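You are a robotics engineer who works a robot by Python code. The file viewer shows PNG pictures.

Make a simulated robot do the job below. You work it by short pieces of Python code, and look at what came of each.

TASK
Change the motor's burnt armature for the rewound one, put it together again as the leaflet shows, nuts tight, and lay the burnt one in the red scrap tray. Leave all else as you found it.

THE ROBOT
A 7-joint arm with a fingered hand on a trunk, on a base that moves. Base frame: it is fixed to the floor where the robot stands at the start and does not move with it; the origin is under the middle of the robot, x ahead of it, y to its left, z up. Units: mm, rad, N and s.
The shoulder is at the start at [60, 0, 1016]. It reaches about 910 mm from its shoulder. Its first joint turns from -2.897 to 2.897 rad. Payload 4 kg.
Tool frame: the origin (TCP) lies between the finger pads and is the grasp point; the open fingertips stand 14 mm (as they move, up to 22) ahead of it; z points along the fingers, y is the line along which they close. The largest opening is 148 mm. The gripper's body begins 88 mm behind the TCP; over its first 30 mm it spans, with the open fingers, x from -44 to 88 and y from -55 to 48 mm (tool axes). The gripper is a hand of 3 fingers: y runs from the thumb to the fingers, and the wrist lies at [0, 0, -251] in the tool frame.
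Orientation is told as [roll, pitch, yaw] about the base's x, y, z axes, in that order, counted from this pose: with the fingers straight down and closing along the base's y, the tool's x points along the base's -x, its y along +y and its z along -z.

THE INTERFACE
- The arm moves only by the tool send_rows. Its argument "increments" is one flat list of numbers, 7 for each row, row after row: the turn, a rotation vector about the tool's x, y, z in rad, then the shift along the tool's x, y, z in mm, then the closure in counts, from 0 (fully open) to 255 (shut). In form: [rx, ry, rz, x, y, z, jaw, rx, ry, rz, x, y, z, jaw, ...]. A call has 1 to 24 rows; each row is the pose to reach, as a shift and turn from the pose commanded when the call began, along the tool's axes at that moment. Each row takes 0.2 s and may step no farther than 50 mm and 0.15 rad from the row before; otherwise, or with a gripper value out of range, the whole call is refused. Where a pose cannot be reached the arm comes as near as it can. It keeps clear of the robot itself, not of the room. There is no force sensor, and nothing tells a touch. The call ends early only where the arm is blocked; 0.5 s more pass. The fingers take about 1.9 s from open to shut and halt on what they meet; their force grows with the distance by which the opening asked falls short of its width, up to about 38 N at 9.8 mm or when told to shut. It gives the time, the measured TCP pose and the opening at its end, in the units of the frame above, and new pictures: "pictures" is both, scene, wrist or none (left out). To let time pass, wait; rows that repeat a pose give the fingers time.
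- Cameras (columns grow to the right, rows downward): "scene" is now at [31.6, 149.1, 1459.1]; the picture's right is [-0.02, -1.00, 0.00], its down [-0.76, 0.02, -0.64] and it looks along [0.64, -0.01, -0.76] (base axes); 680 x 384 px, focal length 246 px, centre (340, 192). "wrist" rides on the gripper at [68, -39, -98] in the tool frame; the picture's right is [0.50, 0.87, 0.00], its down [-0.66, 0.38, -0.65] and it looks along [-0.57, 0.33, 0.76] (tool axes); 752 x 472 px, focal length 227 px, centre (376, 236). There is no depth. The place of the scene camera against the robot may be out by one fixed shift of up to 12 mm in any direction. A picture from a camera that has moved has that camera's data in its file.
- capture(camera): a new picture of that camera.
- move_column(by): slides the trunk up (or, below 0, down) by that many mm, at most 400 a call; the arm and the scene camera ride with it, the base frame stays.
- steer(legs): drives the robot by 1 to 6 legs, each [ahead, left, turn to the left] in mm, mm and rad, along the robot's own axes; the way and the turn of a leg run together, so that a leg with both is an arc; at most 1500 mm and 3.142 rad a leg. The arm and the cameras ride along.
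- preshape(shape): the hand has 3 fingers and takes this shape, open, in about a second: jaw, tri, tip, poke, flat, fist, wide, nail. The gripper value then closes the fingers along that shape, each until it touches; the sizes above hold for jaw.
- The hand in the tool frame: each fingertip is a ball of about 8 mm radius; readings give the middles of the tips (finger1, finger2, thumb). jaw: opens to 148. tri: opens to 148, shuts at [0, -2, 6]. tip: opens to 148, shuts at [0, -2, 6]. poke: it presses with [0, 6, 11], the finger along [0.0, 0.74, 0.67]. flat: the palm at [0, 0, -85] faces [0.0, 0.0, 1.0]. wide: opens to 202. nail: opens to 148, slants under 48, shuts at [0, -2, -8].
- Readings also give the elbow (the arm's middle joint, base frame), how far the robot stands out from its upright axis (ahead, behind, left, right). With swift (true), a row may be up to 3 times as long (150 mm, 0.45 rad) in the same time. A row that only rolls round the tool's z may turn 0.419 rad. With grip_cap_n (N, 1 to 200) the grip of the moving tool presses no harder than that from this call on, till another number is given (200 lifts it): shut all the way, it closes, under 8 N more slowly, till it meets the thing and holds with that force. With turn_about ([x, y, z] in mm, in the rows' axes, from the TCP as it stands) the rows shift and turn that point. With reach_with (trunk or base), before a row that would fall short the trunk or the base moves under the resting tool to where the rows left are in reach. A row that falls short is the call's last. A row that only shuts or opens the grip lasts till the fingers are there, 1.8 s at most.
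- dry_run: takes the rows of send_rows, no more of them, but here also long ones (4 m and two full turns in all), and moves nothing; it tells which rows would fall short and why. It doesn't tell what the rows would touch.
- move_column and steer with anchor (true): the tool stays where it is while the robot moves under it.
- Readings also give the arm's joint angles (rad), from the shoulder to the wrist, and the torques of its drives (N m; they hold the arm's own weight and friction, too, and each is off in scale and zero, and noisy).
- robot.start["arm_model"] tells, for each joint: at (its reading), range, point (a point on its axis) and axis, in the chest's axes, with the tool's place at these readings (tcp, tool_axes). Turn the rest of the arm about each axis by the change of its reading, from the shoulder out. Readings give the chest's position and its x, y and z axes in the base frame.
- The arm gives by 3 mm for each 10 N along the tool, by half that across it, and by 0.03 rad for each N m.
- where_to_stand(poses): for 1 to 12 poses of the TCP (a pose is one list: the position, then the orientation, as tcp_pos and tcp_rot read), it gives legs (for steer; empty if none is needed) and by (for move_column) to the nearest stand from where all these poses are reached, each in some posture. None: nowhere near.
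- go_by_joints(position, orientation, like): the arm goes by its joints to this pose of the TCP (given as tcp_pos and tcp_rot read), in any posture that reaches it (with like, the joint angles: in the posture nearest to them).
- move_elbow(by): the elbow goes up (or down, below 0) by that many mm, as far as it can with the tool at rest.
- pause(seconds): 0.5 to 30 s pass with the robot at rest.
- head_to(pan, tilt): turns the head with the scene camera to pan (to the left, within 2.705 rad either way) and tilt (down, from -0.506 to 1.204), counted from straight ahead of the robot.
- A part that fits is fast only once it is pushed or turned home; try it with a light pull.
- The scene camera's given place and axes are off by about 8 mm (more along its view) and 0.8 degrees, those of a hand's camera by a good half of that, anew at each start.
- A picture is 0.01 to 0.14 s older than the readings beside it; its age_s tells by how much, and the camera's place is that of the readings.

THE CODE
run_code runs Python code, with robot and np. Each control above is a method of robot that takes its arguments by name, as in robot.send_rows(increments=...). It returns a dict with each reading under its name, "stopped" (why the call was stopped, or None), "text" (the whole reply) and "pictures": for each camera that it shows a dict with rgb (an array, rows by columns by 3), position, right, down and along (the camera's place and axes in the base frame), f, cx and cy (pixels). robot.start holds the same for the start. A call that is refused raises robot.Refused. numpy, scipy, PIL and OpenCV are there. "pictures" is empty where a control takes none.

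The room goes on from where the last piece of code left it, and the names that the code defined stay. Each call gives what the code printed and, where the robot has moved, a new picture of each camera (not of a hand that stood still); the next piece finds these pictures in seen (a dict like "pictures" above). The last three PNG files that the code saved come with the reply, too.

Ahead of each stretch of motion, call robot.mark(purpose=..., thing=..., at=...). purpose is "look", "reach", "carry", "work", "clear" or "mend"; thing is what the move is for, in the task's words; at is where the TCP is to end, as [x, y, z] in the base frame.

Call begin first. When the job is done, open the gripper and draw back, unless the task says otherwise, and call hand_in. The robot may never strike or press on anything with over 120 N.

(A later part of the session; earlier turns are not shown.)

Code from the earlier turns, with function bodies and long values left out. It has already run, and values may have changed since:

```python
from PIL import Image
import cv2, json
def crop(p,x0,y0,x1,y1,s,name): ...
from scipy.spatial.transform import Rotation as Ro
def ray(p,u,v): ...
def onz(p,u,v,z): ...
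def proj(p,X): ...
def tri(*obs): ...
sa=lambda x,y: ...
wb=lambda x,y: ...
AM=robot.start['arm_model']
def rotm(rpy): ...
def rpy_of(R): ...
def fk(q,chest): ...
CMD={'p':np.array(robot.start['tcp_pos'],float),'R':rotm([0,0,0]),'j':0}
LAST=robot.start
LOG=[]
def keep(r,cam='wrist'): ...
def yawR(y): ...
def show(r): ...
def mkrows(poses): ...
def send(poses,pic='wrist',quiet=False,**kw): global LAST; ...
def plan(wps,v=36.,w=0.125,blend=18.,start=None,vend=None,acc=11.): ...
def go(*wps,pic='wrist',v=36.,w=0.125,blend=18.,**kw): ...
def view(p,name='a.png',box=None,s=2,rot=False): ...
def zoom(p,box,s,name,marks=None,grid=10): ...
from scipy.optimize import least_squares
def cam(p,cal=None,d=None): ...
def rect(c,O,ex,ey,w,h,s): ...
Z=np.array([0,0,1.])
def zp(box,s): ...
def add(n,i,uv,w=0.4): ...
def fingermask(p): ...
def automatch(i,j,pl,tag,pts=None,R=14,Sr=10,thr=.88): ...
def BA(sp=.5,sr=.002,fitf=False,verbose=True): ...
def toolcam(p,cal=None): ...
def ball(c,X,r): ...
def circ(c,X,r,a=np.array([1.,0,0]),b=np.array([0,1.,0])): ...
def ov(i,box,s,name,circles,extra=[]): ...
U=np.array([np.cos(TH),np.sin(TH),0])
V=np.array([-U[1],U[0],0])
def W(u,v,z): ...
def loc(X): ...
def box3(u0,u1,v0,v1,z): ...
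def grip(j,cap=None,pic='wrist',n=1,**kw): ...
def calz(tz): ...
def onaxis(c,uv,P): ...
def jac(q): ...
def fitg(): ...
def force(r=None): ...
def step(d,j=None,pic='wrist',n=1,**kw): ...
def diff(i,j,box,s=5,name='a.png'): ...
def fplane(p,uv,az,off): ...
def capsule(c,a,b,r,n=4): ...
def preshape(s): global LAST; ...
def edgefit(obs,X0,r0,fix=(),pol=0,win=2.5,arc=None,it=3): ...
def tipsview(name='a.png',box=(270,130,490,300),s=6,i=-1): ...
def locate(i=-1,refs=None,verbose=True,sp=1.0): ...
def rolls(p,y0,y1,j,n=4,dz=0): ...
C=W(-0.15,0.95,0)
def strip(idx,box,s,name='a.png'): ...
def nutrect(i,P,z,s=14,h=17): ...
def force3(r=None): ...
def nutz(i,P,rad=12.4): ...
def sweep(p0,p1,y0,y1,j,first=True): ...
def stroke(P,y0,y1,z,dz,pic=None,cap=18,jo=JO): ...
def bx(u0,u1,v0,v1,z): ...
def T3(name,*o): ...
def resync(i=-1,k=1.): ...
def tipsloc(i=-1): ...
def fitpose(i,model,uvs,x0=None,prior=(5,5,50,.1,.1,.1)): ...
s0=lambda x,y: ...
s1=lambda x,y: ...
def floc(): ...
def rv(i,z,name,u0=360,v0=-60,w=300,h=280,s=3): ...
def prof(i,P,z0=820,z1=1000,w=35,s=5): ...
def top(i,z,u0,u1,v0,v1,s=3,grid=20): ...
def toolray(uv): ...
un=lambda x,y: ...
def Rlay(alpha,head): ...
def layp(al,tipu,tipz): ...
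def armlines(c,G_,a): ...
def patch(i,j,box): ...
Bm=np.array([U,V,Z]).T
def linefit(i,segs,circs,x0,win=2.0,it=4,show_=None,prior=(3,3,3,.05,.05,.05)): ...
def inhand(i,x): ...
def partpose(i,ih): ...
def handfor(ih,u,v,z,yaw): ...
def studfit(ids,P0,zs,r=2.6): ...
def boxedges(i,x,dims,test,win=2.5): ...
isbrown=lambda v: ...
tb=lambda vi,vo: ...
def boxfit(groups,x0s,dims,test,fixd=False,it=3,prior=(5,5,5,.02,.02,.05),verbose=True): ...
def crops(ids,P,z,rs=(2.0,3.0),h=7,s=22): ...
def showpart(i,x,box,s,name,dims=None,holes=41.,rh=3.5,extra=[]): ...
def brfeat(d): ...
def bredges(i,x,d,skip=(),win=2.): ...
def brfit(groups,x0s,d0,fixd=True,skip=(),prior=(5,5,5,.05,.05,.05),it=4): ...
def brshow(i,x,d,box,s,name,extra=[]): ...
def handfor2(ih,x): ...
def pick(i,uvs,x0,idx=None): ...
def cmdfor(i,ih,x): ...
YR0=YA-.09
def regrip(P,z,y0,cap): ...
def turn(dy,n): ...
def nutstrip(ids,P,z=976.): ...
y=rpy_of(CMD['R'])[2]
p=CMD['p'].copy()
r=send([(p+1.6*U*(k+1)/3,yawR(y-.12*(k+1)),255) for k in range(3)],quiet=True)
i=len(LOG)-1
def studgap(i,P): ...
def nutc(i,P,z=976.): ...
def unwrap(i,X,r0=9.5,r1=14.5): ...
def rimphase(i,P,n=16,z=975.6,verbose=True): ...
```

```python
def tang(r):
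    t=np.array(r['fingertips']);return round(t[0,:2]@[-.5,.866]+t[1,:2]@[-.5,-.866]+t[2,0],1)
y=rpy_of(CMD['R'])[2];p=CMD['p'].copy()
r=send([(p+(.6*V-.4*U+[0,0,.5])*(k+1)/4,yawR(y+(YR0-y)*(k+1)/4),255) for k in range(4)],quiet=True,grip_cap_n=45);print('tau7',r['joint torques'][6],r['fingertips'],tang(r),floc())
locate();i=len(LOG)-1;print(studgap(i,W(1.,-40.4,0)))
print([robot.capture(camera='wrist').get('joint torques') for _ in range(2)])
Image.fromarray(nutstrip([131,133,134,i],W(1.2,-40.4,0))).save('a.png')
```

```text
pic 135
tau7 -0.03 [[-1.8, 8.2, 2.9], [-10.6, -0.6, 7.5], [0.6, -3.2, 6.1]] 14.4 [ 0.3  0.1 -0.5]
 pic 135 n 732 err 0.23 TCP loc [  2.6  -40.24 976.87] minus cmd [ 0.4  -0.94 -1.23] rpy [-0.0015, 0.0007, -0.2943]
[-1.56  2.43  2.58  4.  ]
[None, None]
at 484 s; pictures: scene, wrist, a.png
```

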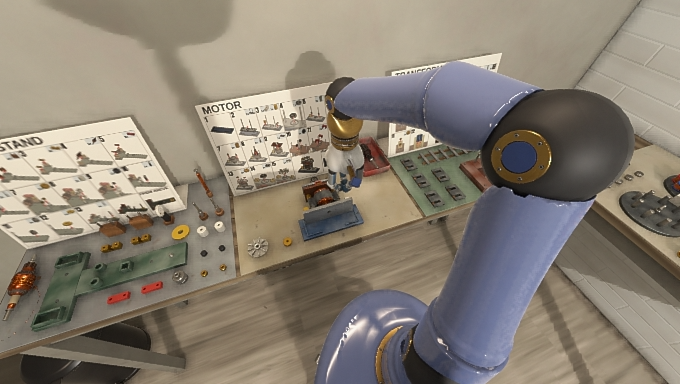

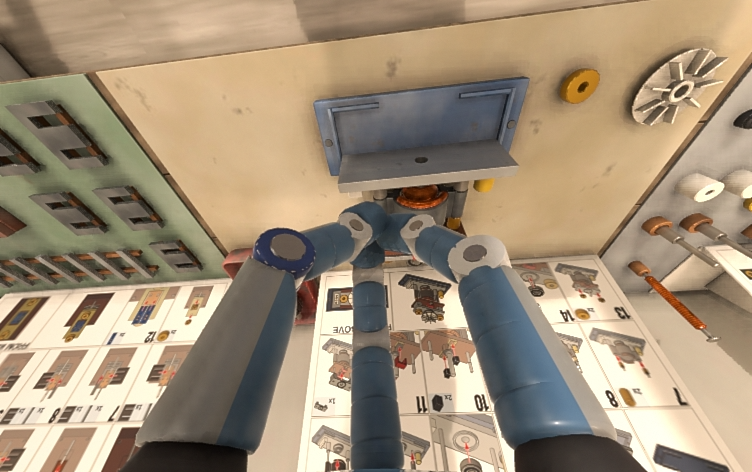

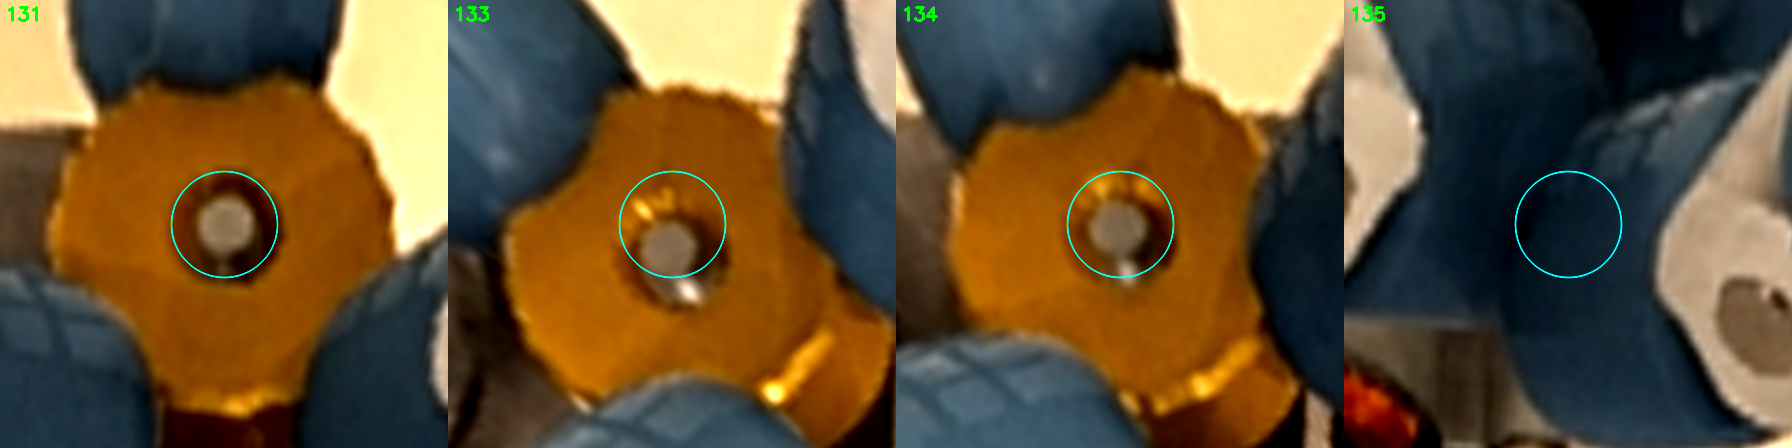

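```python
r=robot.capture(camera='scene');p=r['pictures']['scene']
zoom(p,(270,130,410,260),8,'a.png')
r=robot.capture(camera='wrist');pw=r['pictures']['wrist']
zoom(pw,(290,60,560,330),5,'b.png')
print(np.abs(pw['rgb'].astype(float)-LOG[-1]['rgb']).mean())
```

```text
8.125874316324078
at 484 s; pictures: a.png, b.png
```

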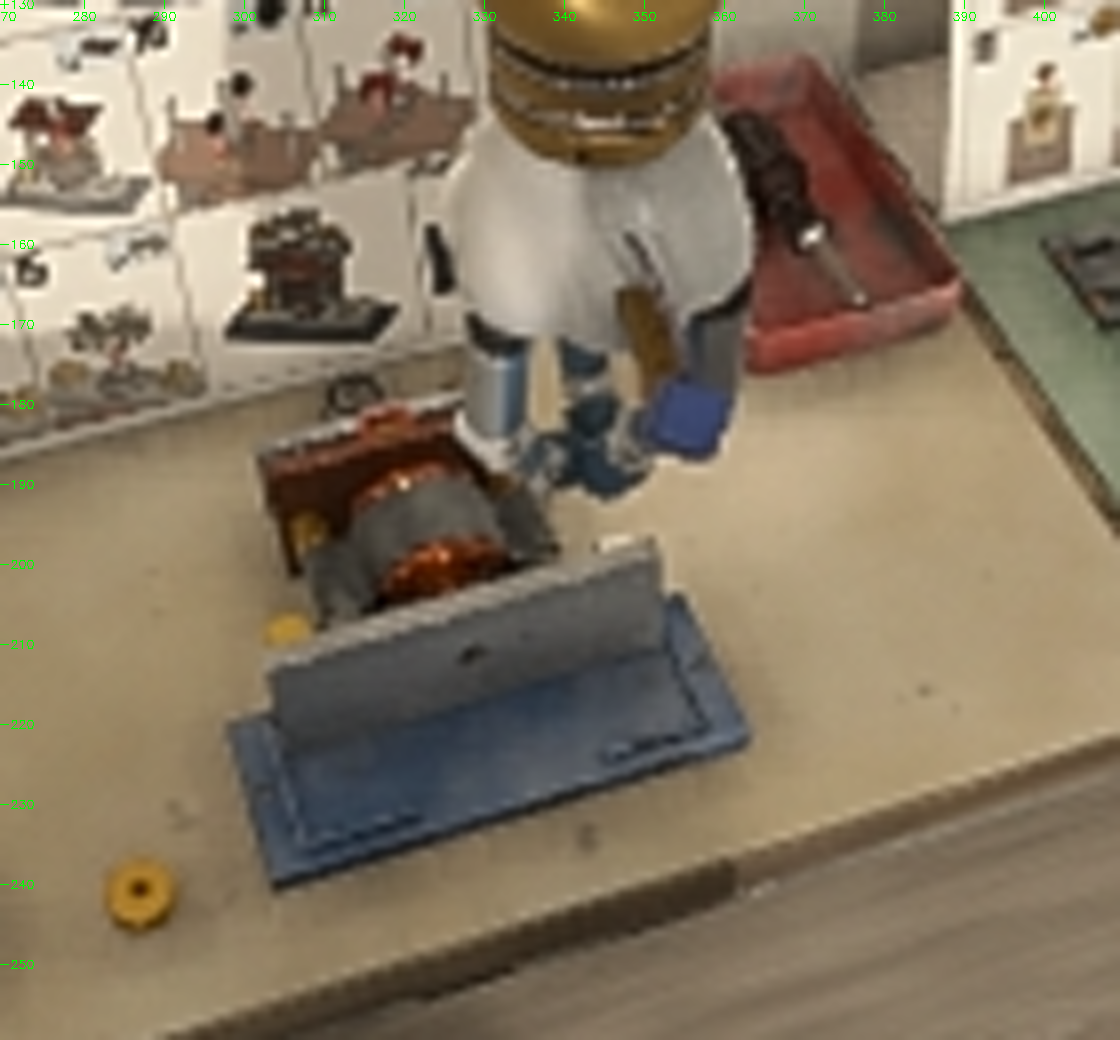

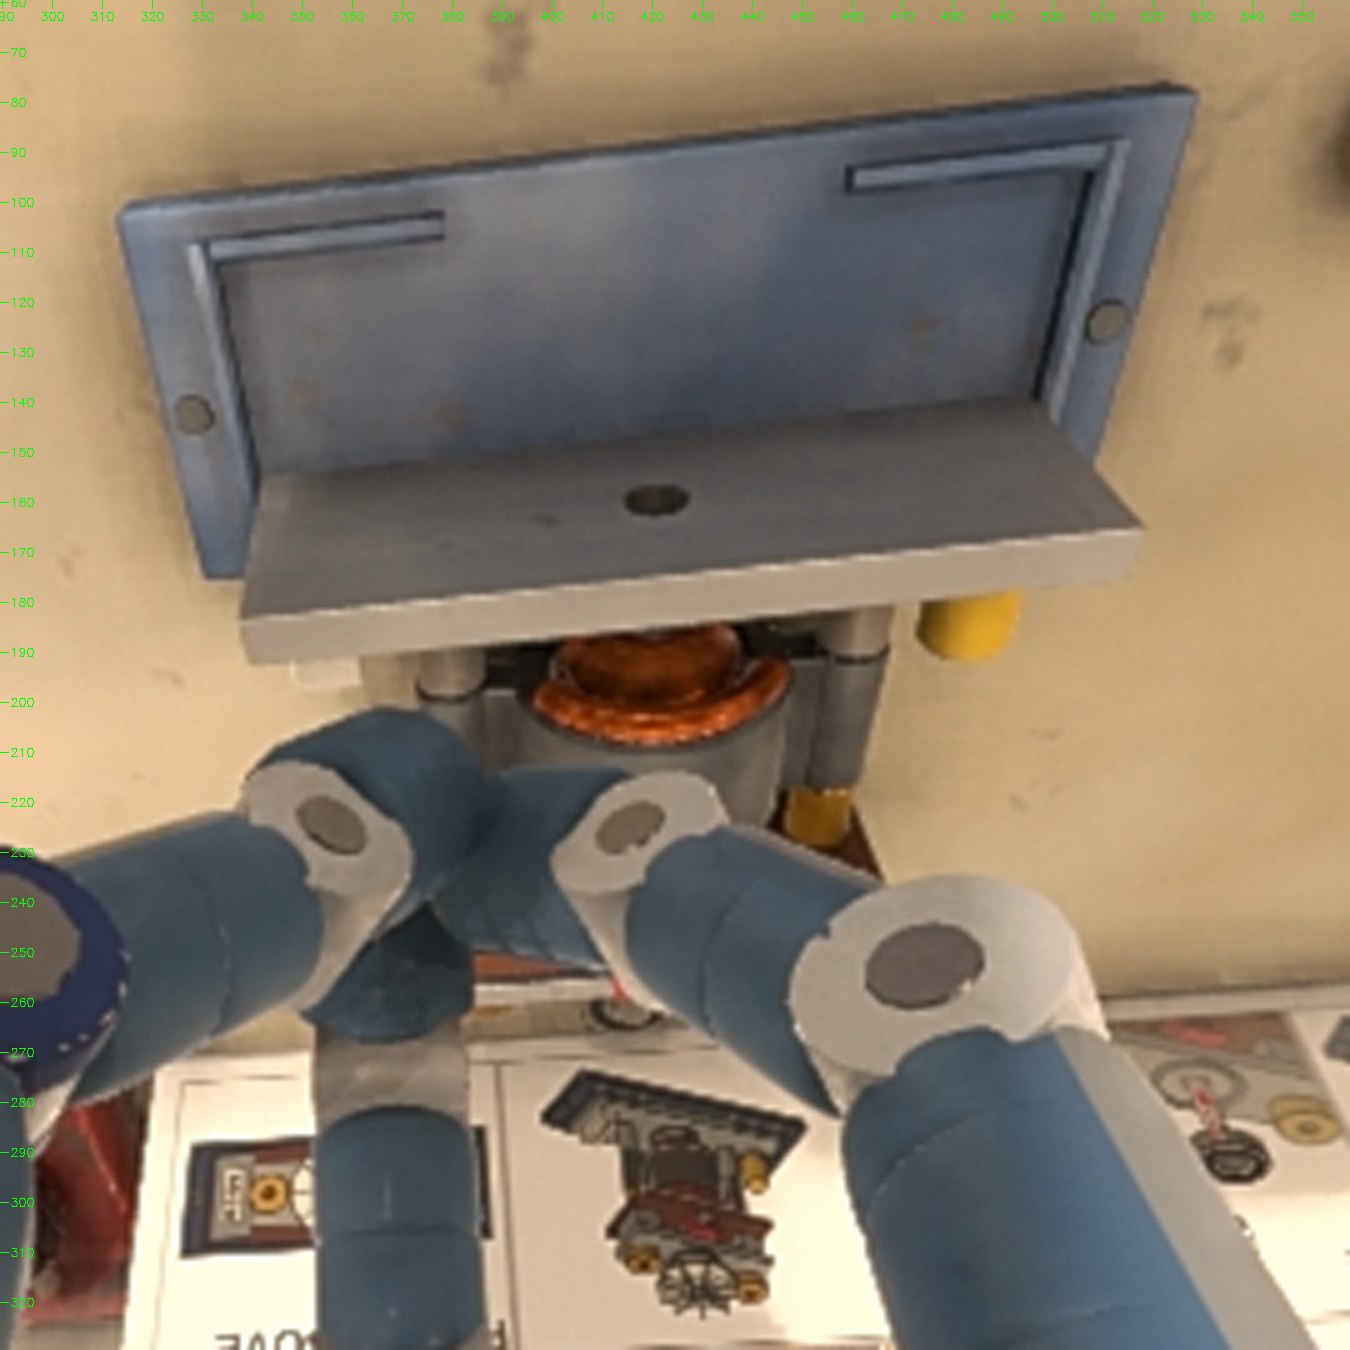

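```python
robot.mark(purpose='mend',thing='tipped motor',at=list(W(120,-70,965)))
go((W(30,-48,980),.1,120),(W(120,-70,965),1.37,50),pic='both',grip_cap_n=12)
locate()
Image.fromarray(cv2.resize(LOG[-1]['rgb'][::-1,::-1].copy(),None,fx=2,fy=2,interpolation=cv2.INTER_CUBIC)).save('a.png')
zoom(LAST['pictures']['scene'],(270,130,410,260),8,'b.png')
```

```text
t 488.4 pos [565.5, 147.3, 964.9] rot [-0.001, -0.001, 1.371] w 111.6 stop None 
 cmd [565.05 146.67 965.  ] [0.0, 0.0, 1.37] 50.0 tips [[57.2, 33.0, 6.1], [-56.9, 32.8, 6.3], [0.5, -67.1, 5.3]] 
 q [0.339, 0.799, 1.1, 1.342, -0.703, 1.408, -2.208] tau [0.48, -14.89, 4.71, -4.75, -0.07, -0.07, 0.02]
 pic 136
 pic 136 n 450 err 0.58 TCP loc [120.19 -69.95 963.52] minus cmd [ 0.19  0.05 -1.48] rpy [-0.0031, -0.0043, 1.3729]
at 488 s; pictures: scene, wrist, a.png, b.png
```

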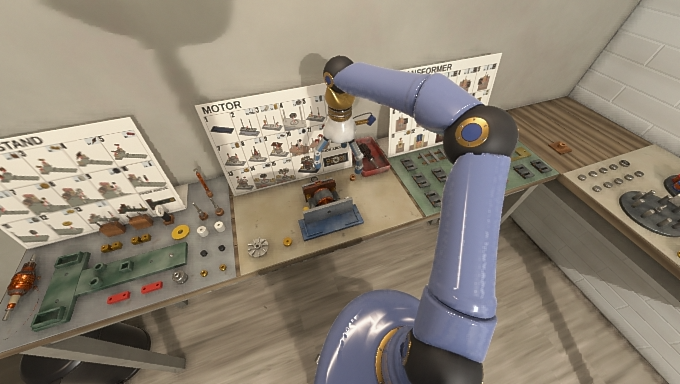

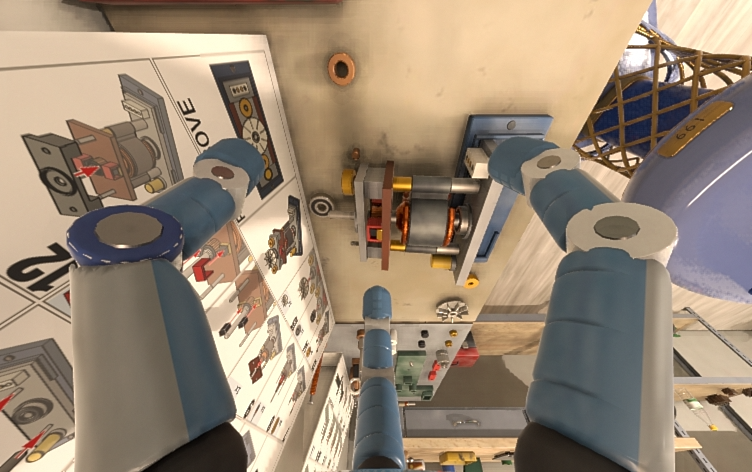

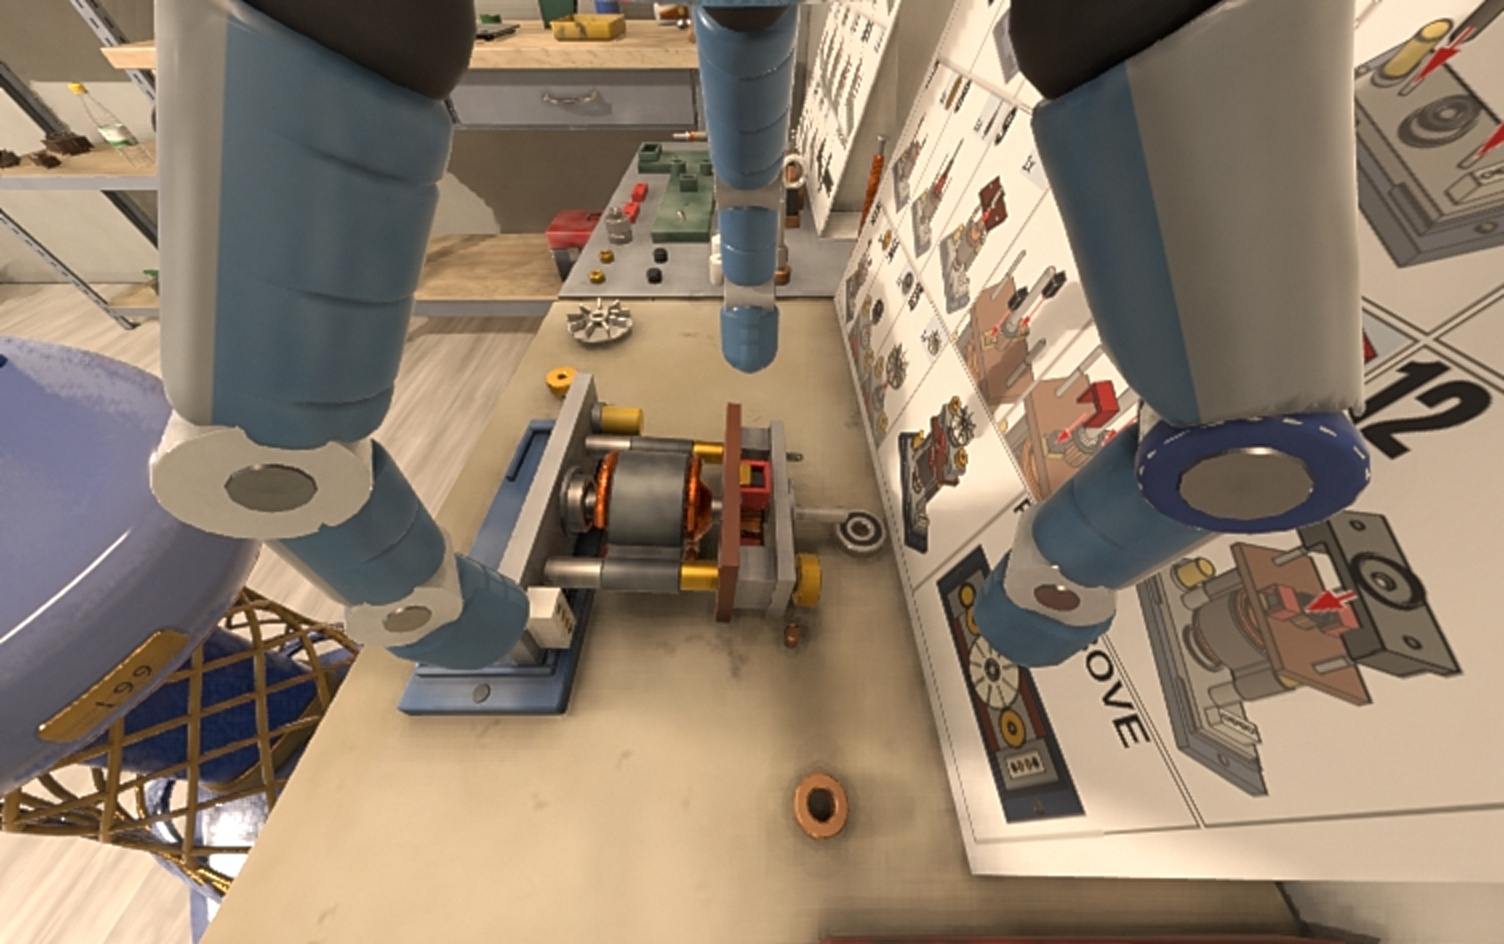

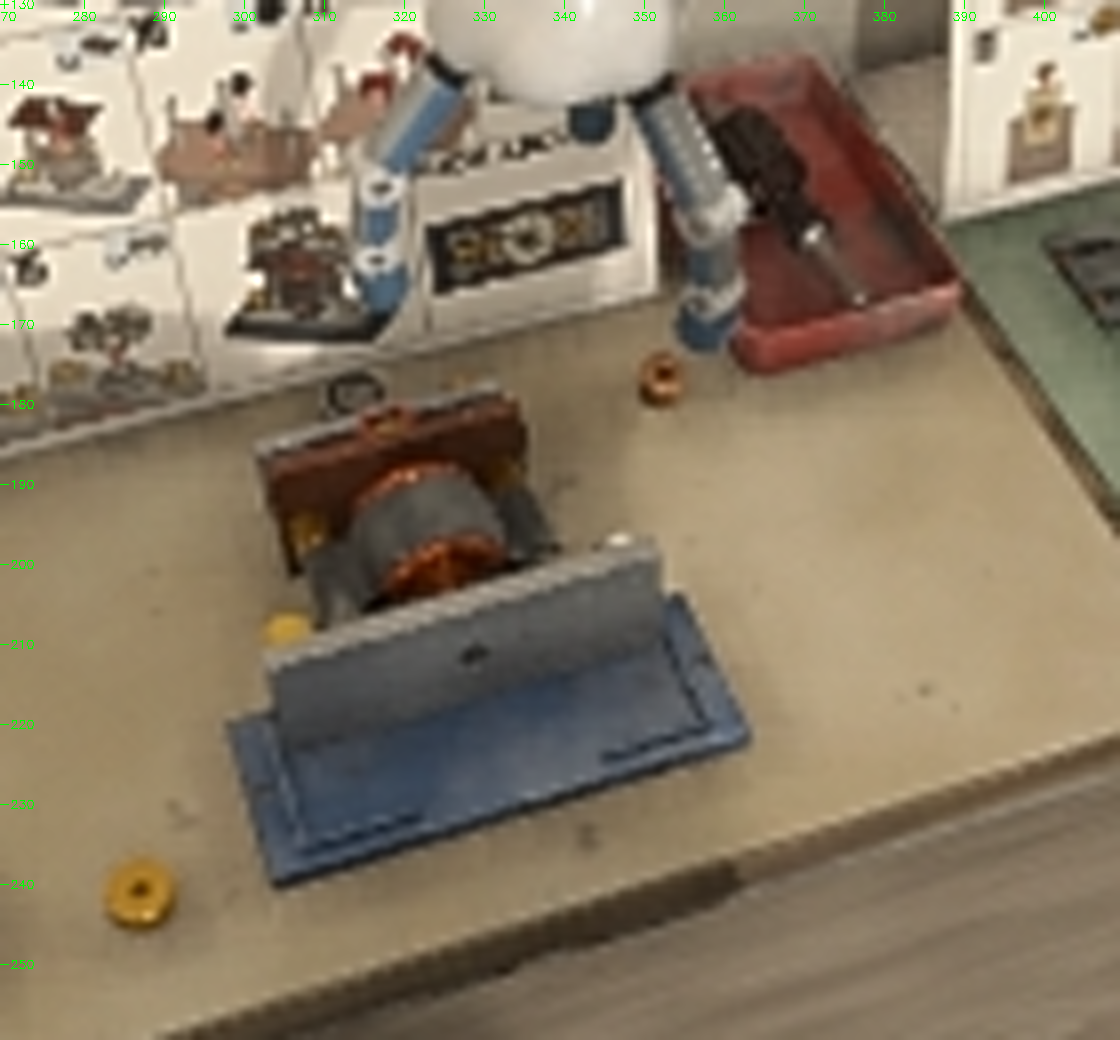

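```python
zoom(LOG[136],(300,140,520,300),7,'a.png')
a=np.mean([robot.capture(camera='wrist')['pictures']['wrist']['rgb'].astype(float) for _ in range(4)],0)
b=(255*(a/255)**.6).astype(np.uint8)
zoom(dict(rgb=b),(335,150,415,280),10,'b.png')
```

```text
at 488 s; pictures: a.png, b.png
```

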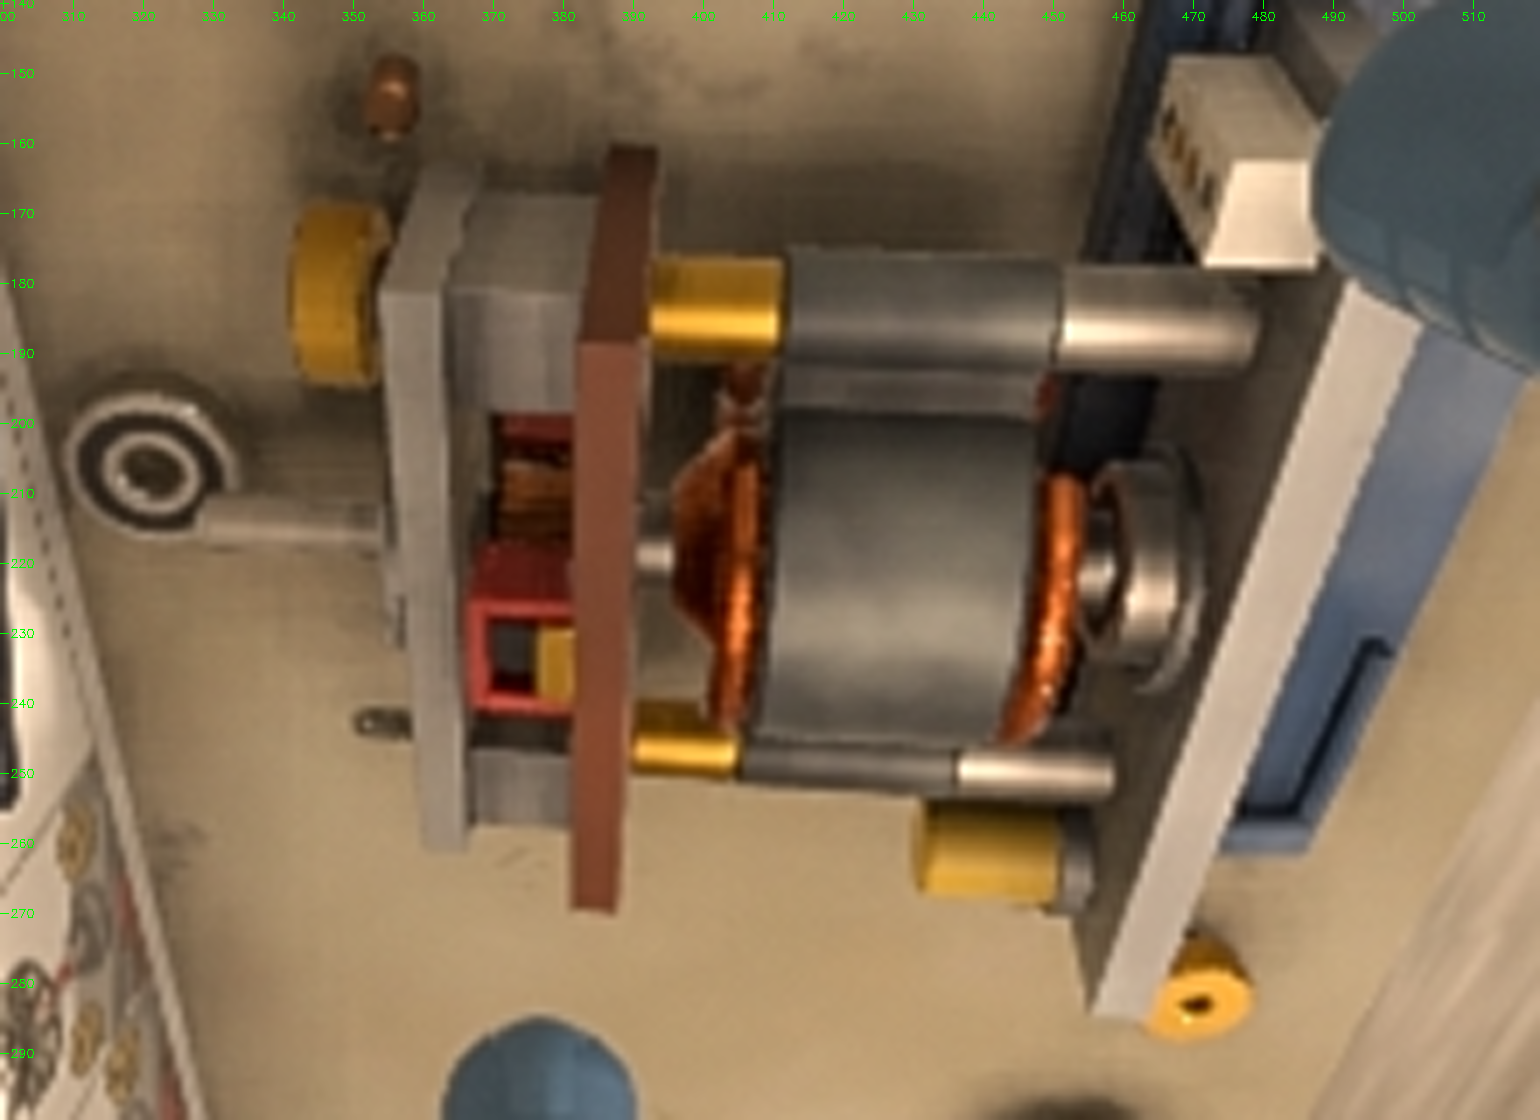

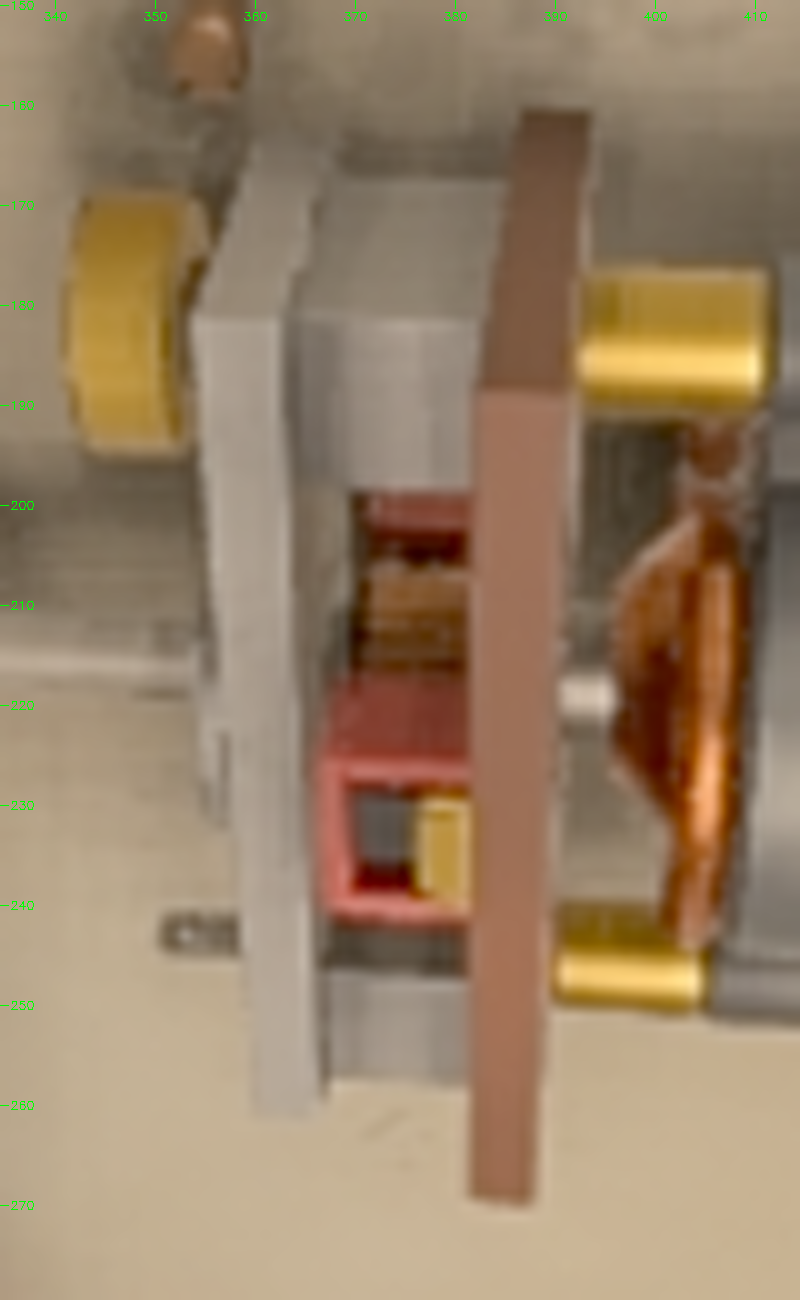

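```python
z5=zp((290,60),5);z7=zp((300,140),7)
c5=cam(LOG[135]);c6=cam(LOG[136])
print('lower plate, underside front left',end=' ');T3('',(135,z5(1143,527)),(136,z7(1148,1018)))
print('lower plate, top front left',end=' ');T3('',(135,z5(1128,578)),(136,z7(1095,1012)))
for n,q in dict(guideFRout=(190,245),guideFRin=(215,262),guideFLout=(1128,142),guideFLin=(1100,168),baseFR=(117,213),baseFL=(1198,95),baseBR=(205,578)).items():
    print(n,[loc(onz(c5,*z5(*q),z))[:2] for z in(838.7,842,845)])
for n,q in dict(edgeR=(262,477),edgeL=(1040,397)).items(): print(n,[loc(onz(c5,*z5(*q),z))[:2] for z in(838.7,842,845)])
zoom(LOG[136],(440,100,570,200),9,'a.png')
zoom(LOG[111],(320,260,480,400),8,'b.png')
zoom(LOG[92],(515,60,665,210),8,'c.png')
```

```text
lower plate, underside front left  [ 16.39  75.13 891.08] 0.0
lower plate, top front left  [ 25.36  75.27 890.4 ] 0.6
guideFRout [array([-28.71, -81.08]), array([-29.34, -80.41]), array([-29.9, -79.8])]
guideFRin [array([-25.58, -77.18]), array([-26.24, -76.57]), array([-26.85, -76.01])]
guideFLout [array([-29.16,  82.98]), array([-29.78,  81.3 ]), array([-30.33,  79.77])]
guideFLin [array([-25.66,  79.3 ]), array([-26.32,  77.67]), array([-26.93,  76.18])]
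baseFR [array([-34.9, -92.8]), array([-35.43, -91.97]), array([-35.92, -91.21])]
baseFL [array([-34.97,  92.66]), array([-35.5 ,  90.83]), array([-35.99,  89.18])]
baseBR [array([ 35.08, -92.69]), array([ 33.55, -91.86]), array([ 32.15, -91.1 ])]
edgeR [array([ 14.31, -76.15]), array([ 13.07, -75.55]), array([ 11.94, -75.01])]
edgeL [array([13.01, 78.8 ]), array([11.79, 77.18]), array([10.69, 75.71])]
at 488 s; pictures: a.png, b.png, c.png
```

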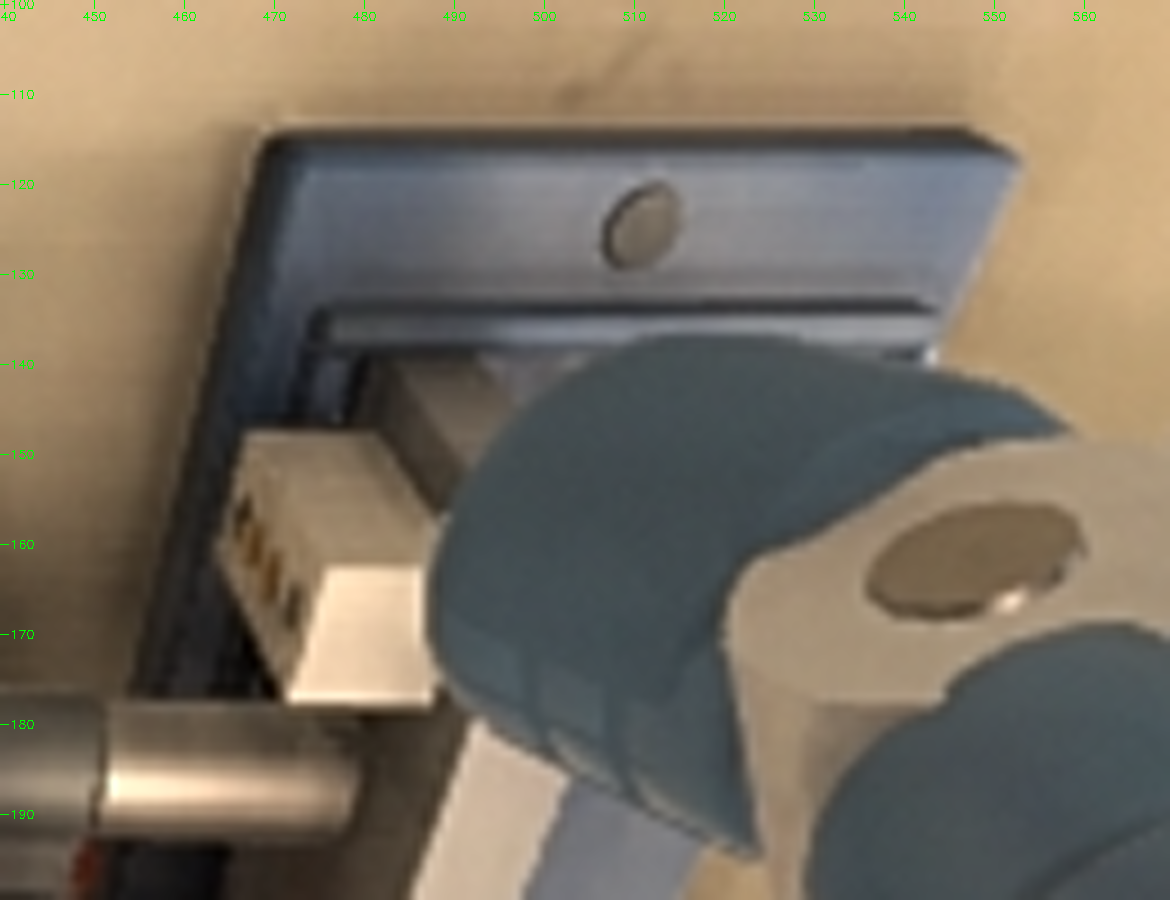

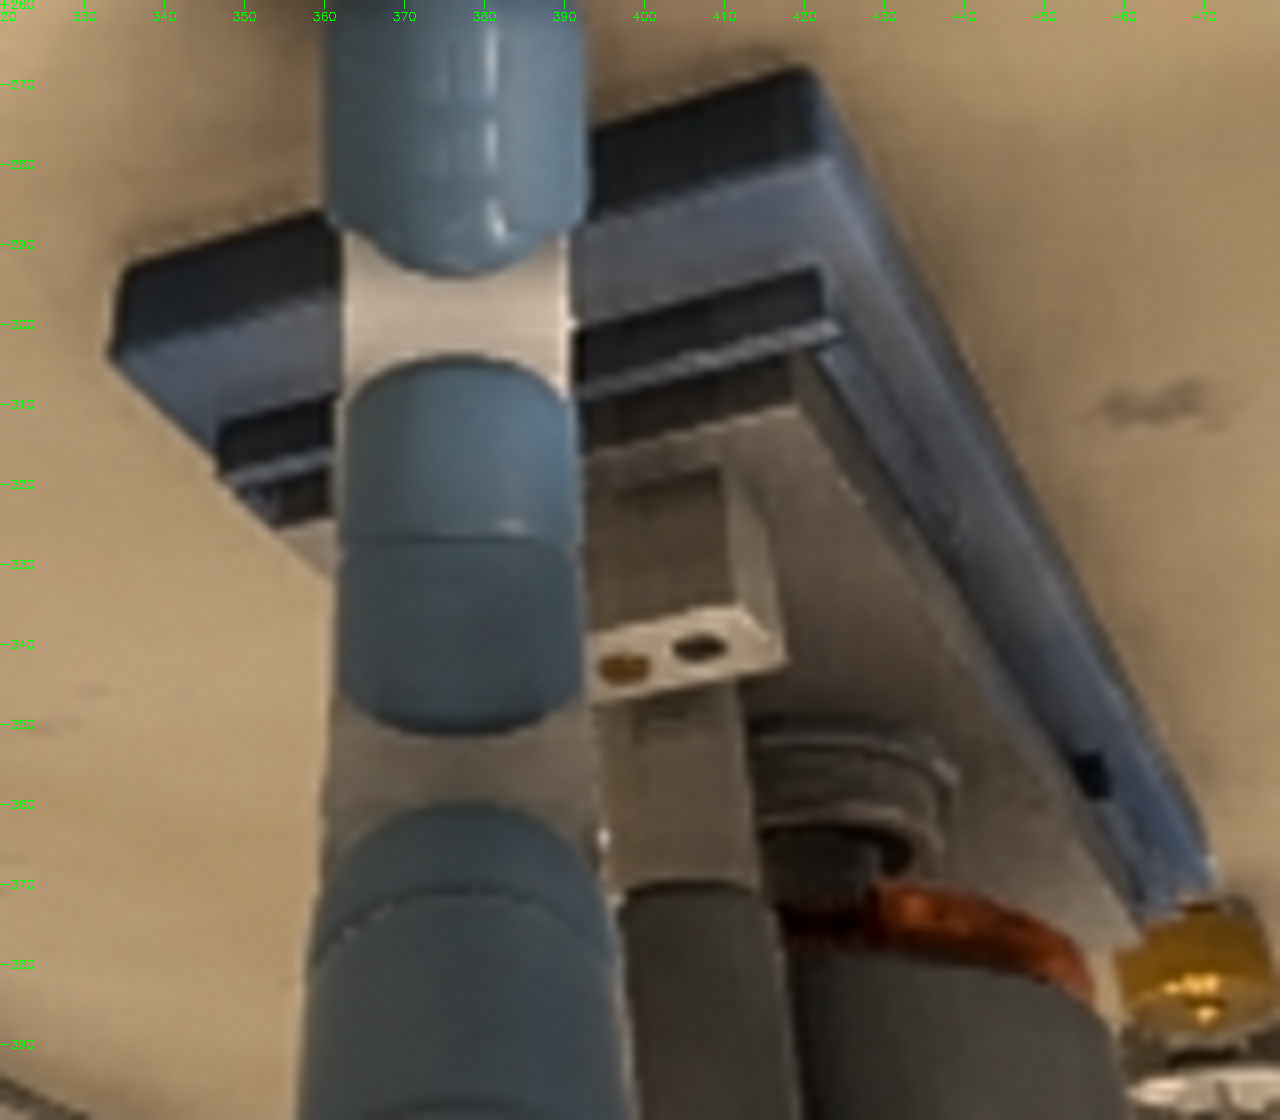

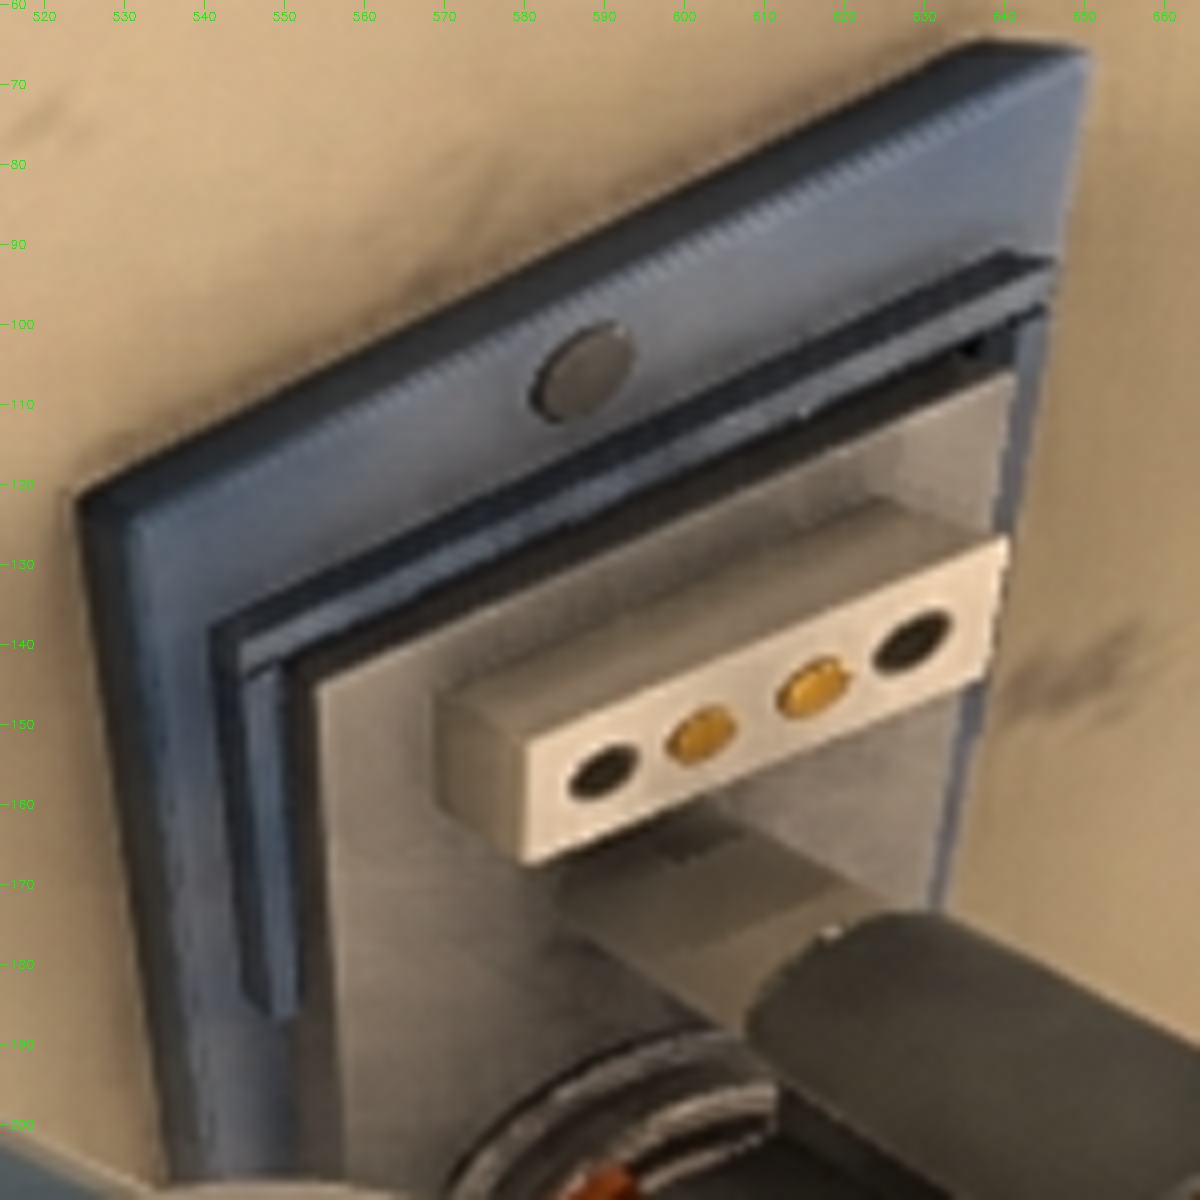

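```python
MP={136:[((-29.6,-51.56,936.5),z7(583,340)),((-29.6,-51.56,928.6),z7(643,342)),((-29.6,51.56,936.5),z7(570,909)),((-29.6,51.56,928.6),z7(618,912)),
 ((29.6,-51.56,936.5),z7(610,147)),((29.6,-51.56,928.6),z7(657,147)),((-19.9,-51.9,962.7),z7(380,290)),((-19.9,-51.9,954.8),z7(443,292)),((-19.9,51.9,962.7),z7(423,850)),((-19.9,51.9,954.8),z7(467,852)),
 ((-26,75.5,847),z7(1095,1012)),((-26,75.5,838),z7(1148,1018))],
 135:[((-26,75.5,838),z5(1143,527)),((-26,75.5,847),z5(1128,578)),((-26,-75.5,838),z5(242,620)),((-26,-75.5,847),z5(247,660)),((0,0,838),z5(657,499)),((26,-75.5,838),z5(262,477))]}
H0=np.array([26.,0,838])   # hinge edge in motor coordinates
def mpts(x,P): return C+(Ro.from_rotvec(x[3:]).apply(np.array(P,float)-H0)+x[:3])@Bm.T
o=least_squares(lambda x:np.concatenate([(proj(cam(LOG[i]),mpts(x,[m[0] for m in L]))-[m[1] for m in L]).ravel() for i,L in MP.items()]),[13,0,839,0,1.65,0]);xm=o.x
print(xm[:3],xm[3:].round(4).tolist(),np.round(o.fun,1).tolist())
for n,P in dict(shaft=(0,0,995.5),colR=(0,-40.8,900),colL=(0,40.8,900),ring=(-16,0,965),plateback=(29.6,0,936.5)).items(): print(n,loc(mpts(xm,P)))
print('bearing',loc(onz(c6,*z7(152,472),836)))
# sizes seen from the side: points in the column plane u=0
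Rm=Bm@Ro.from_rotvec(xm[3:]).as_matrix();Om=mpts(xm,[0,0,0])
I=rect(c6,mpts(xm,[0,90,1005]),-Rm[:,1],-Rm[:,2],180,175,6)[0].copy()
for w in range(840,1005,10): cv2.line(I,(0,(1005-w)*6),(12,(1005-w)*6),(0,255,0),1);cv2.putText(I,str(w),(14,(1005-w)*6+4),0,.4,(0,255,0),1)
for v in range(-80,90,10): cv2.line(I,((90-v)*6,0),((90-v)*6,12),(0,255,0),1);cv2.putText(I,str(v),((90-v)*6-10,24),0,.4,(0,255,0),1)
Image.fromarray(I).save('a.png')
print(AM['range'])
```

```text
[ 11.83  -0.26 840.3 ] [-0.0144, 1.6645, -0.0011] [-0.8, 0.3, 0.1, 0.4, -0.2, -0.5, -0.1, -0.4, -0.5, -1.4, 0.5, -1.1, -1.0, 0.2, -1.0, 0.2, -0.8, 0.3, -0.4, 0.4, 0.0, 0.8, 0.2, 0.5, 1.1, -0.4, 0.3, -0.8, -1.1, -0.7, 0.2, 0.0, 0.0, -0.6, -0.2, -0.9]
shaft [171.06   1.24 851.44]
colR [ 76.34 -40.31 860.76]
colL [ 75.63  41.28 860.  ]
ring [142.19   1.16 870.22]
plateback [109.55   0.48 827.49]
bearing [183.35   2.45 836.  ]
[[-2.86234, 2.86234], [-1.46608, 2.05949], [-2.56563, 2.56563], [0.03491, 2.56563], [-2.86234, 2.86234], [-2.00713, 2.00713], [-3.00197, 3.00197]]
at 488 s; pictures: a.png
```

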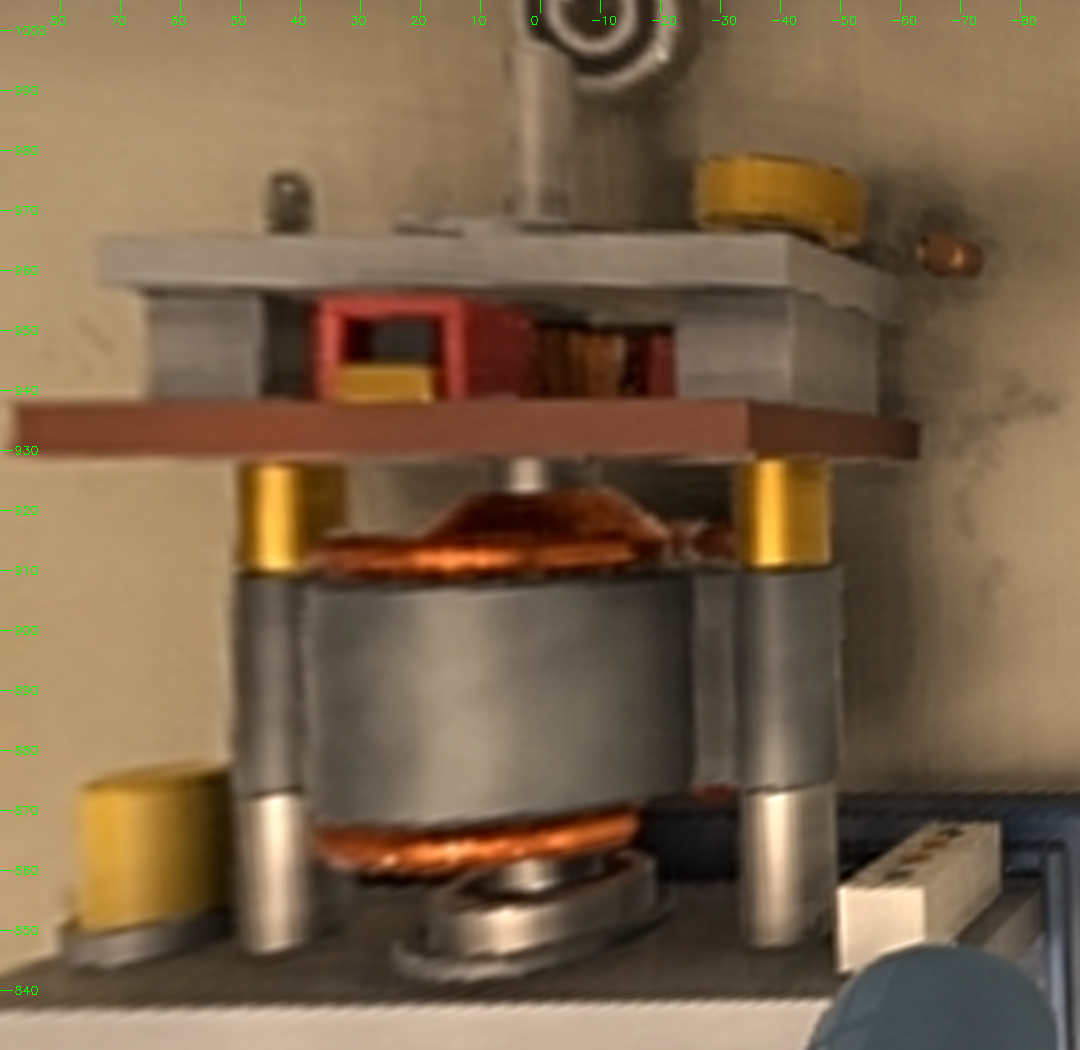

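```python
def hingeU(th):
    return 26.5-9*np.sin(th) if th>.98 else 26.5-5*np.tan(th)
def handon(x,cu,cw,beta):
    """hand pose for motor pose x; fingertip centre at (cu,0,cw); beta>0: fingers point up in the upright motor"""
    Rm=Bm@Ro.from_rotvec(x[3:]).as_matrix();z=np.array([np.cos(beta),0,np.sin(beta)]);y=np.array([np.sin(beta),0,-np.cos(beta)])
    R=Rm@np.array([np.cross(y,z),y,z]).T;return mpts(x,[cu,0,cw])-6*R[:,2],R
def mpose(th): return np.array([hingeU(th) if th<1.5 else 13,0,838.7,0,th,0])
for name,g in dict(rim=(-4,930,np.radians(12.3)),end=(3,938,np.radians(2))).items():
    ps=[handon(mpose(np.radians(t)),*g) for t in(95,80,60,45,30,20,10,0)]
    print(name,[np.round(loc(p)).tolist() for p,R in ps]);print(' wrist',[np.round(p-251*R[:,2]).tolist() for p,R in ps])
    d=robot.dry_run(increments=mkrows([(ps[0][0]+[0,0,90],ps[0][1],50)]+[(p,R,50) for p,R in ps]));print(d['text'])
    d=robot.where_to_stand(poses=[[float(a) for a in list(p)+list(rpy_of(R))] for p,R in ps]);print(d['text'])
```

```text
rim [[107.0, 0.0, 867.0], [101.0, 0.0, 890.0], [79.0, -0.0, 915.0], [60.0, 0.0, 928.0], [38.0, 0.0, 935.0], [22.0, -0.0, 936.0], [6.0, 0.0, 934.0], [-9.0, 0.0, 929.0]]
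 wrist [[500.0, 199.0, 1115.0], [434.0, 177.0, 1122.0], [344.0, 147.0, 1101.0], [286.0, 128.0, 1064.0], [238.0, 112.0, 1012.0], [214.0, 104.0, 970.0], [197.0, 99.0, 924.0], [187.0, 96.0, 876.0]]
would fall short: row 6, 7, 8, 9 (row 6: joint 4 at its end (1 is at the shoulder); short by 22.0 mm and 0.244 rad; the last pose is in reach with the trunk moved by -350.0 mm; with reach_with the robot looks for a place from which the rows are in reach)
fingertips at the last pose, as now bent (base frame): [[451.0, 122.0, 897.0], [415.0, 231.0, 897.0], [413.0, 170.0, 995.0]]
legs: [[-75.0, 75.0, 0.0]]
by: 100.0
end [[115.0, -0.0, 859.0], [111.0, -0.0, 885.0], [91.0, 0.0, 914.0], [72.0, 0.0, 930.0], [48.0, -0.0, 940.0], [32.0, 0.0, 942.0], [14.0, -0.0, 942.0], [-2.0, -0.0, 938.0]]
 wrist [[551.0, 216.0, 1110.0], [485.0, 194.0, 1130.0], [389.0, 162.0, 1127.0], [323.0, 140.0, 1101.0], [265.0, 121.0, 1057.0], [232.0, 111.0, 1020.0], [207.0, 102.0, 977.0], [189.0, 96.0, 930.0]]
would fall short: row 6, 7, 8, 9 (row 6: joint 4 at its end (1 is at the shoulder); short by 8.0 mm and 0.07 rad; the last pose is in reach with the trunk moved by -300.0 mm; with reach_with the robot looks for a place from which the rows are in reach)
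fingertips at the last pose, as now bent (base frame): [[452.0, 123.0, 904.0], [416.0, 232.0, 904.0], [431.0, 175.0, 1004.0]]
legs: [[150.0, -150.0, 0.0]]
by: 100.0
at 488 s; pictures: scene, wrist
```

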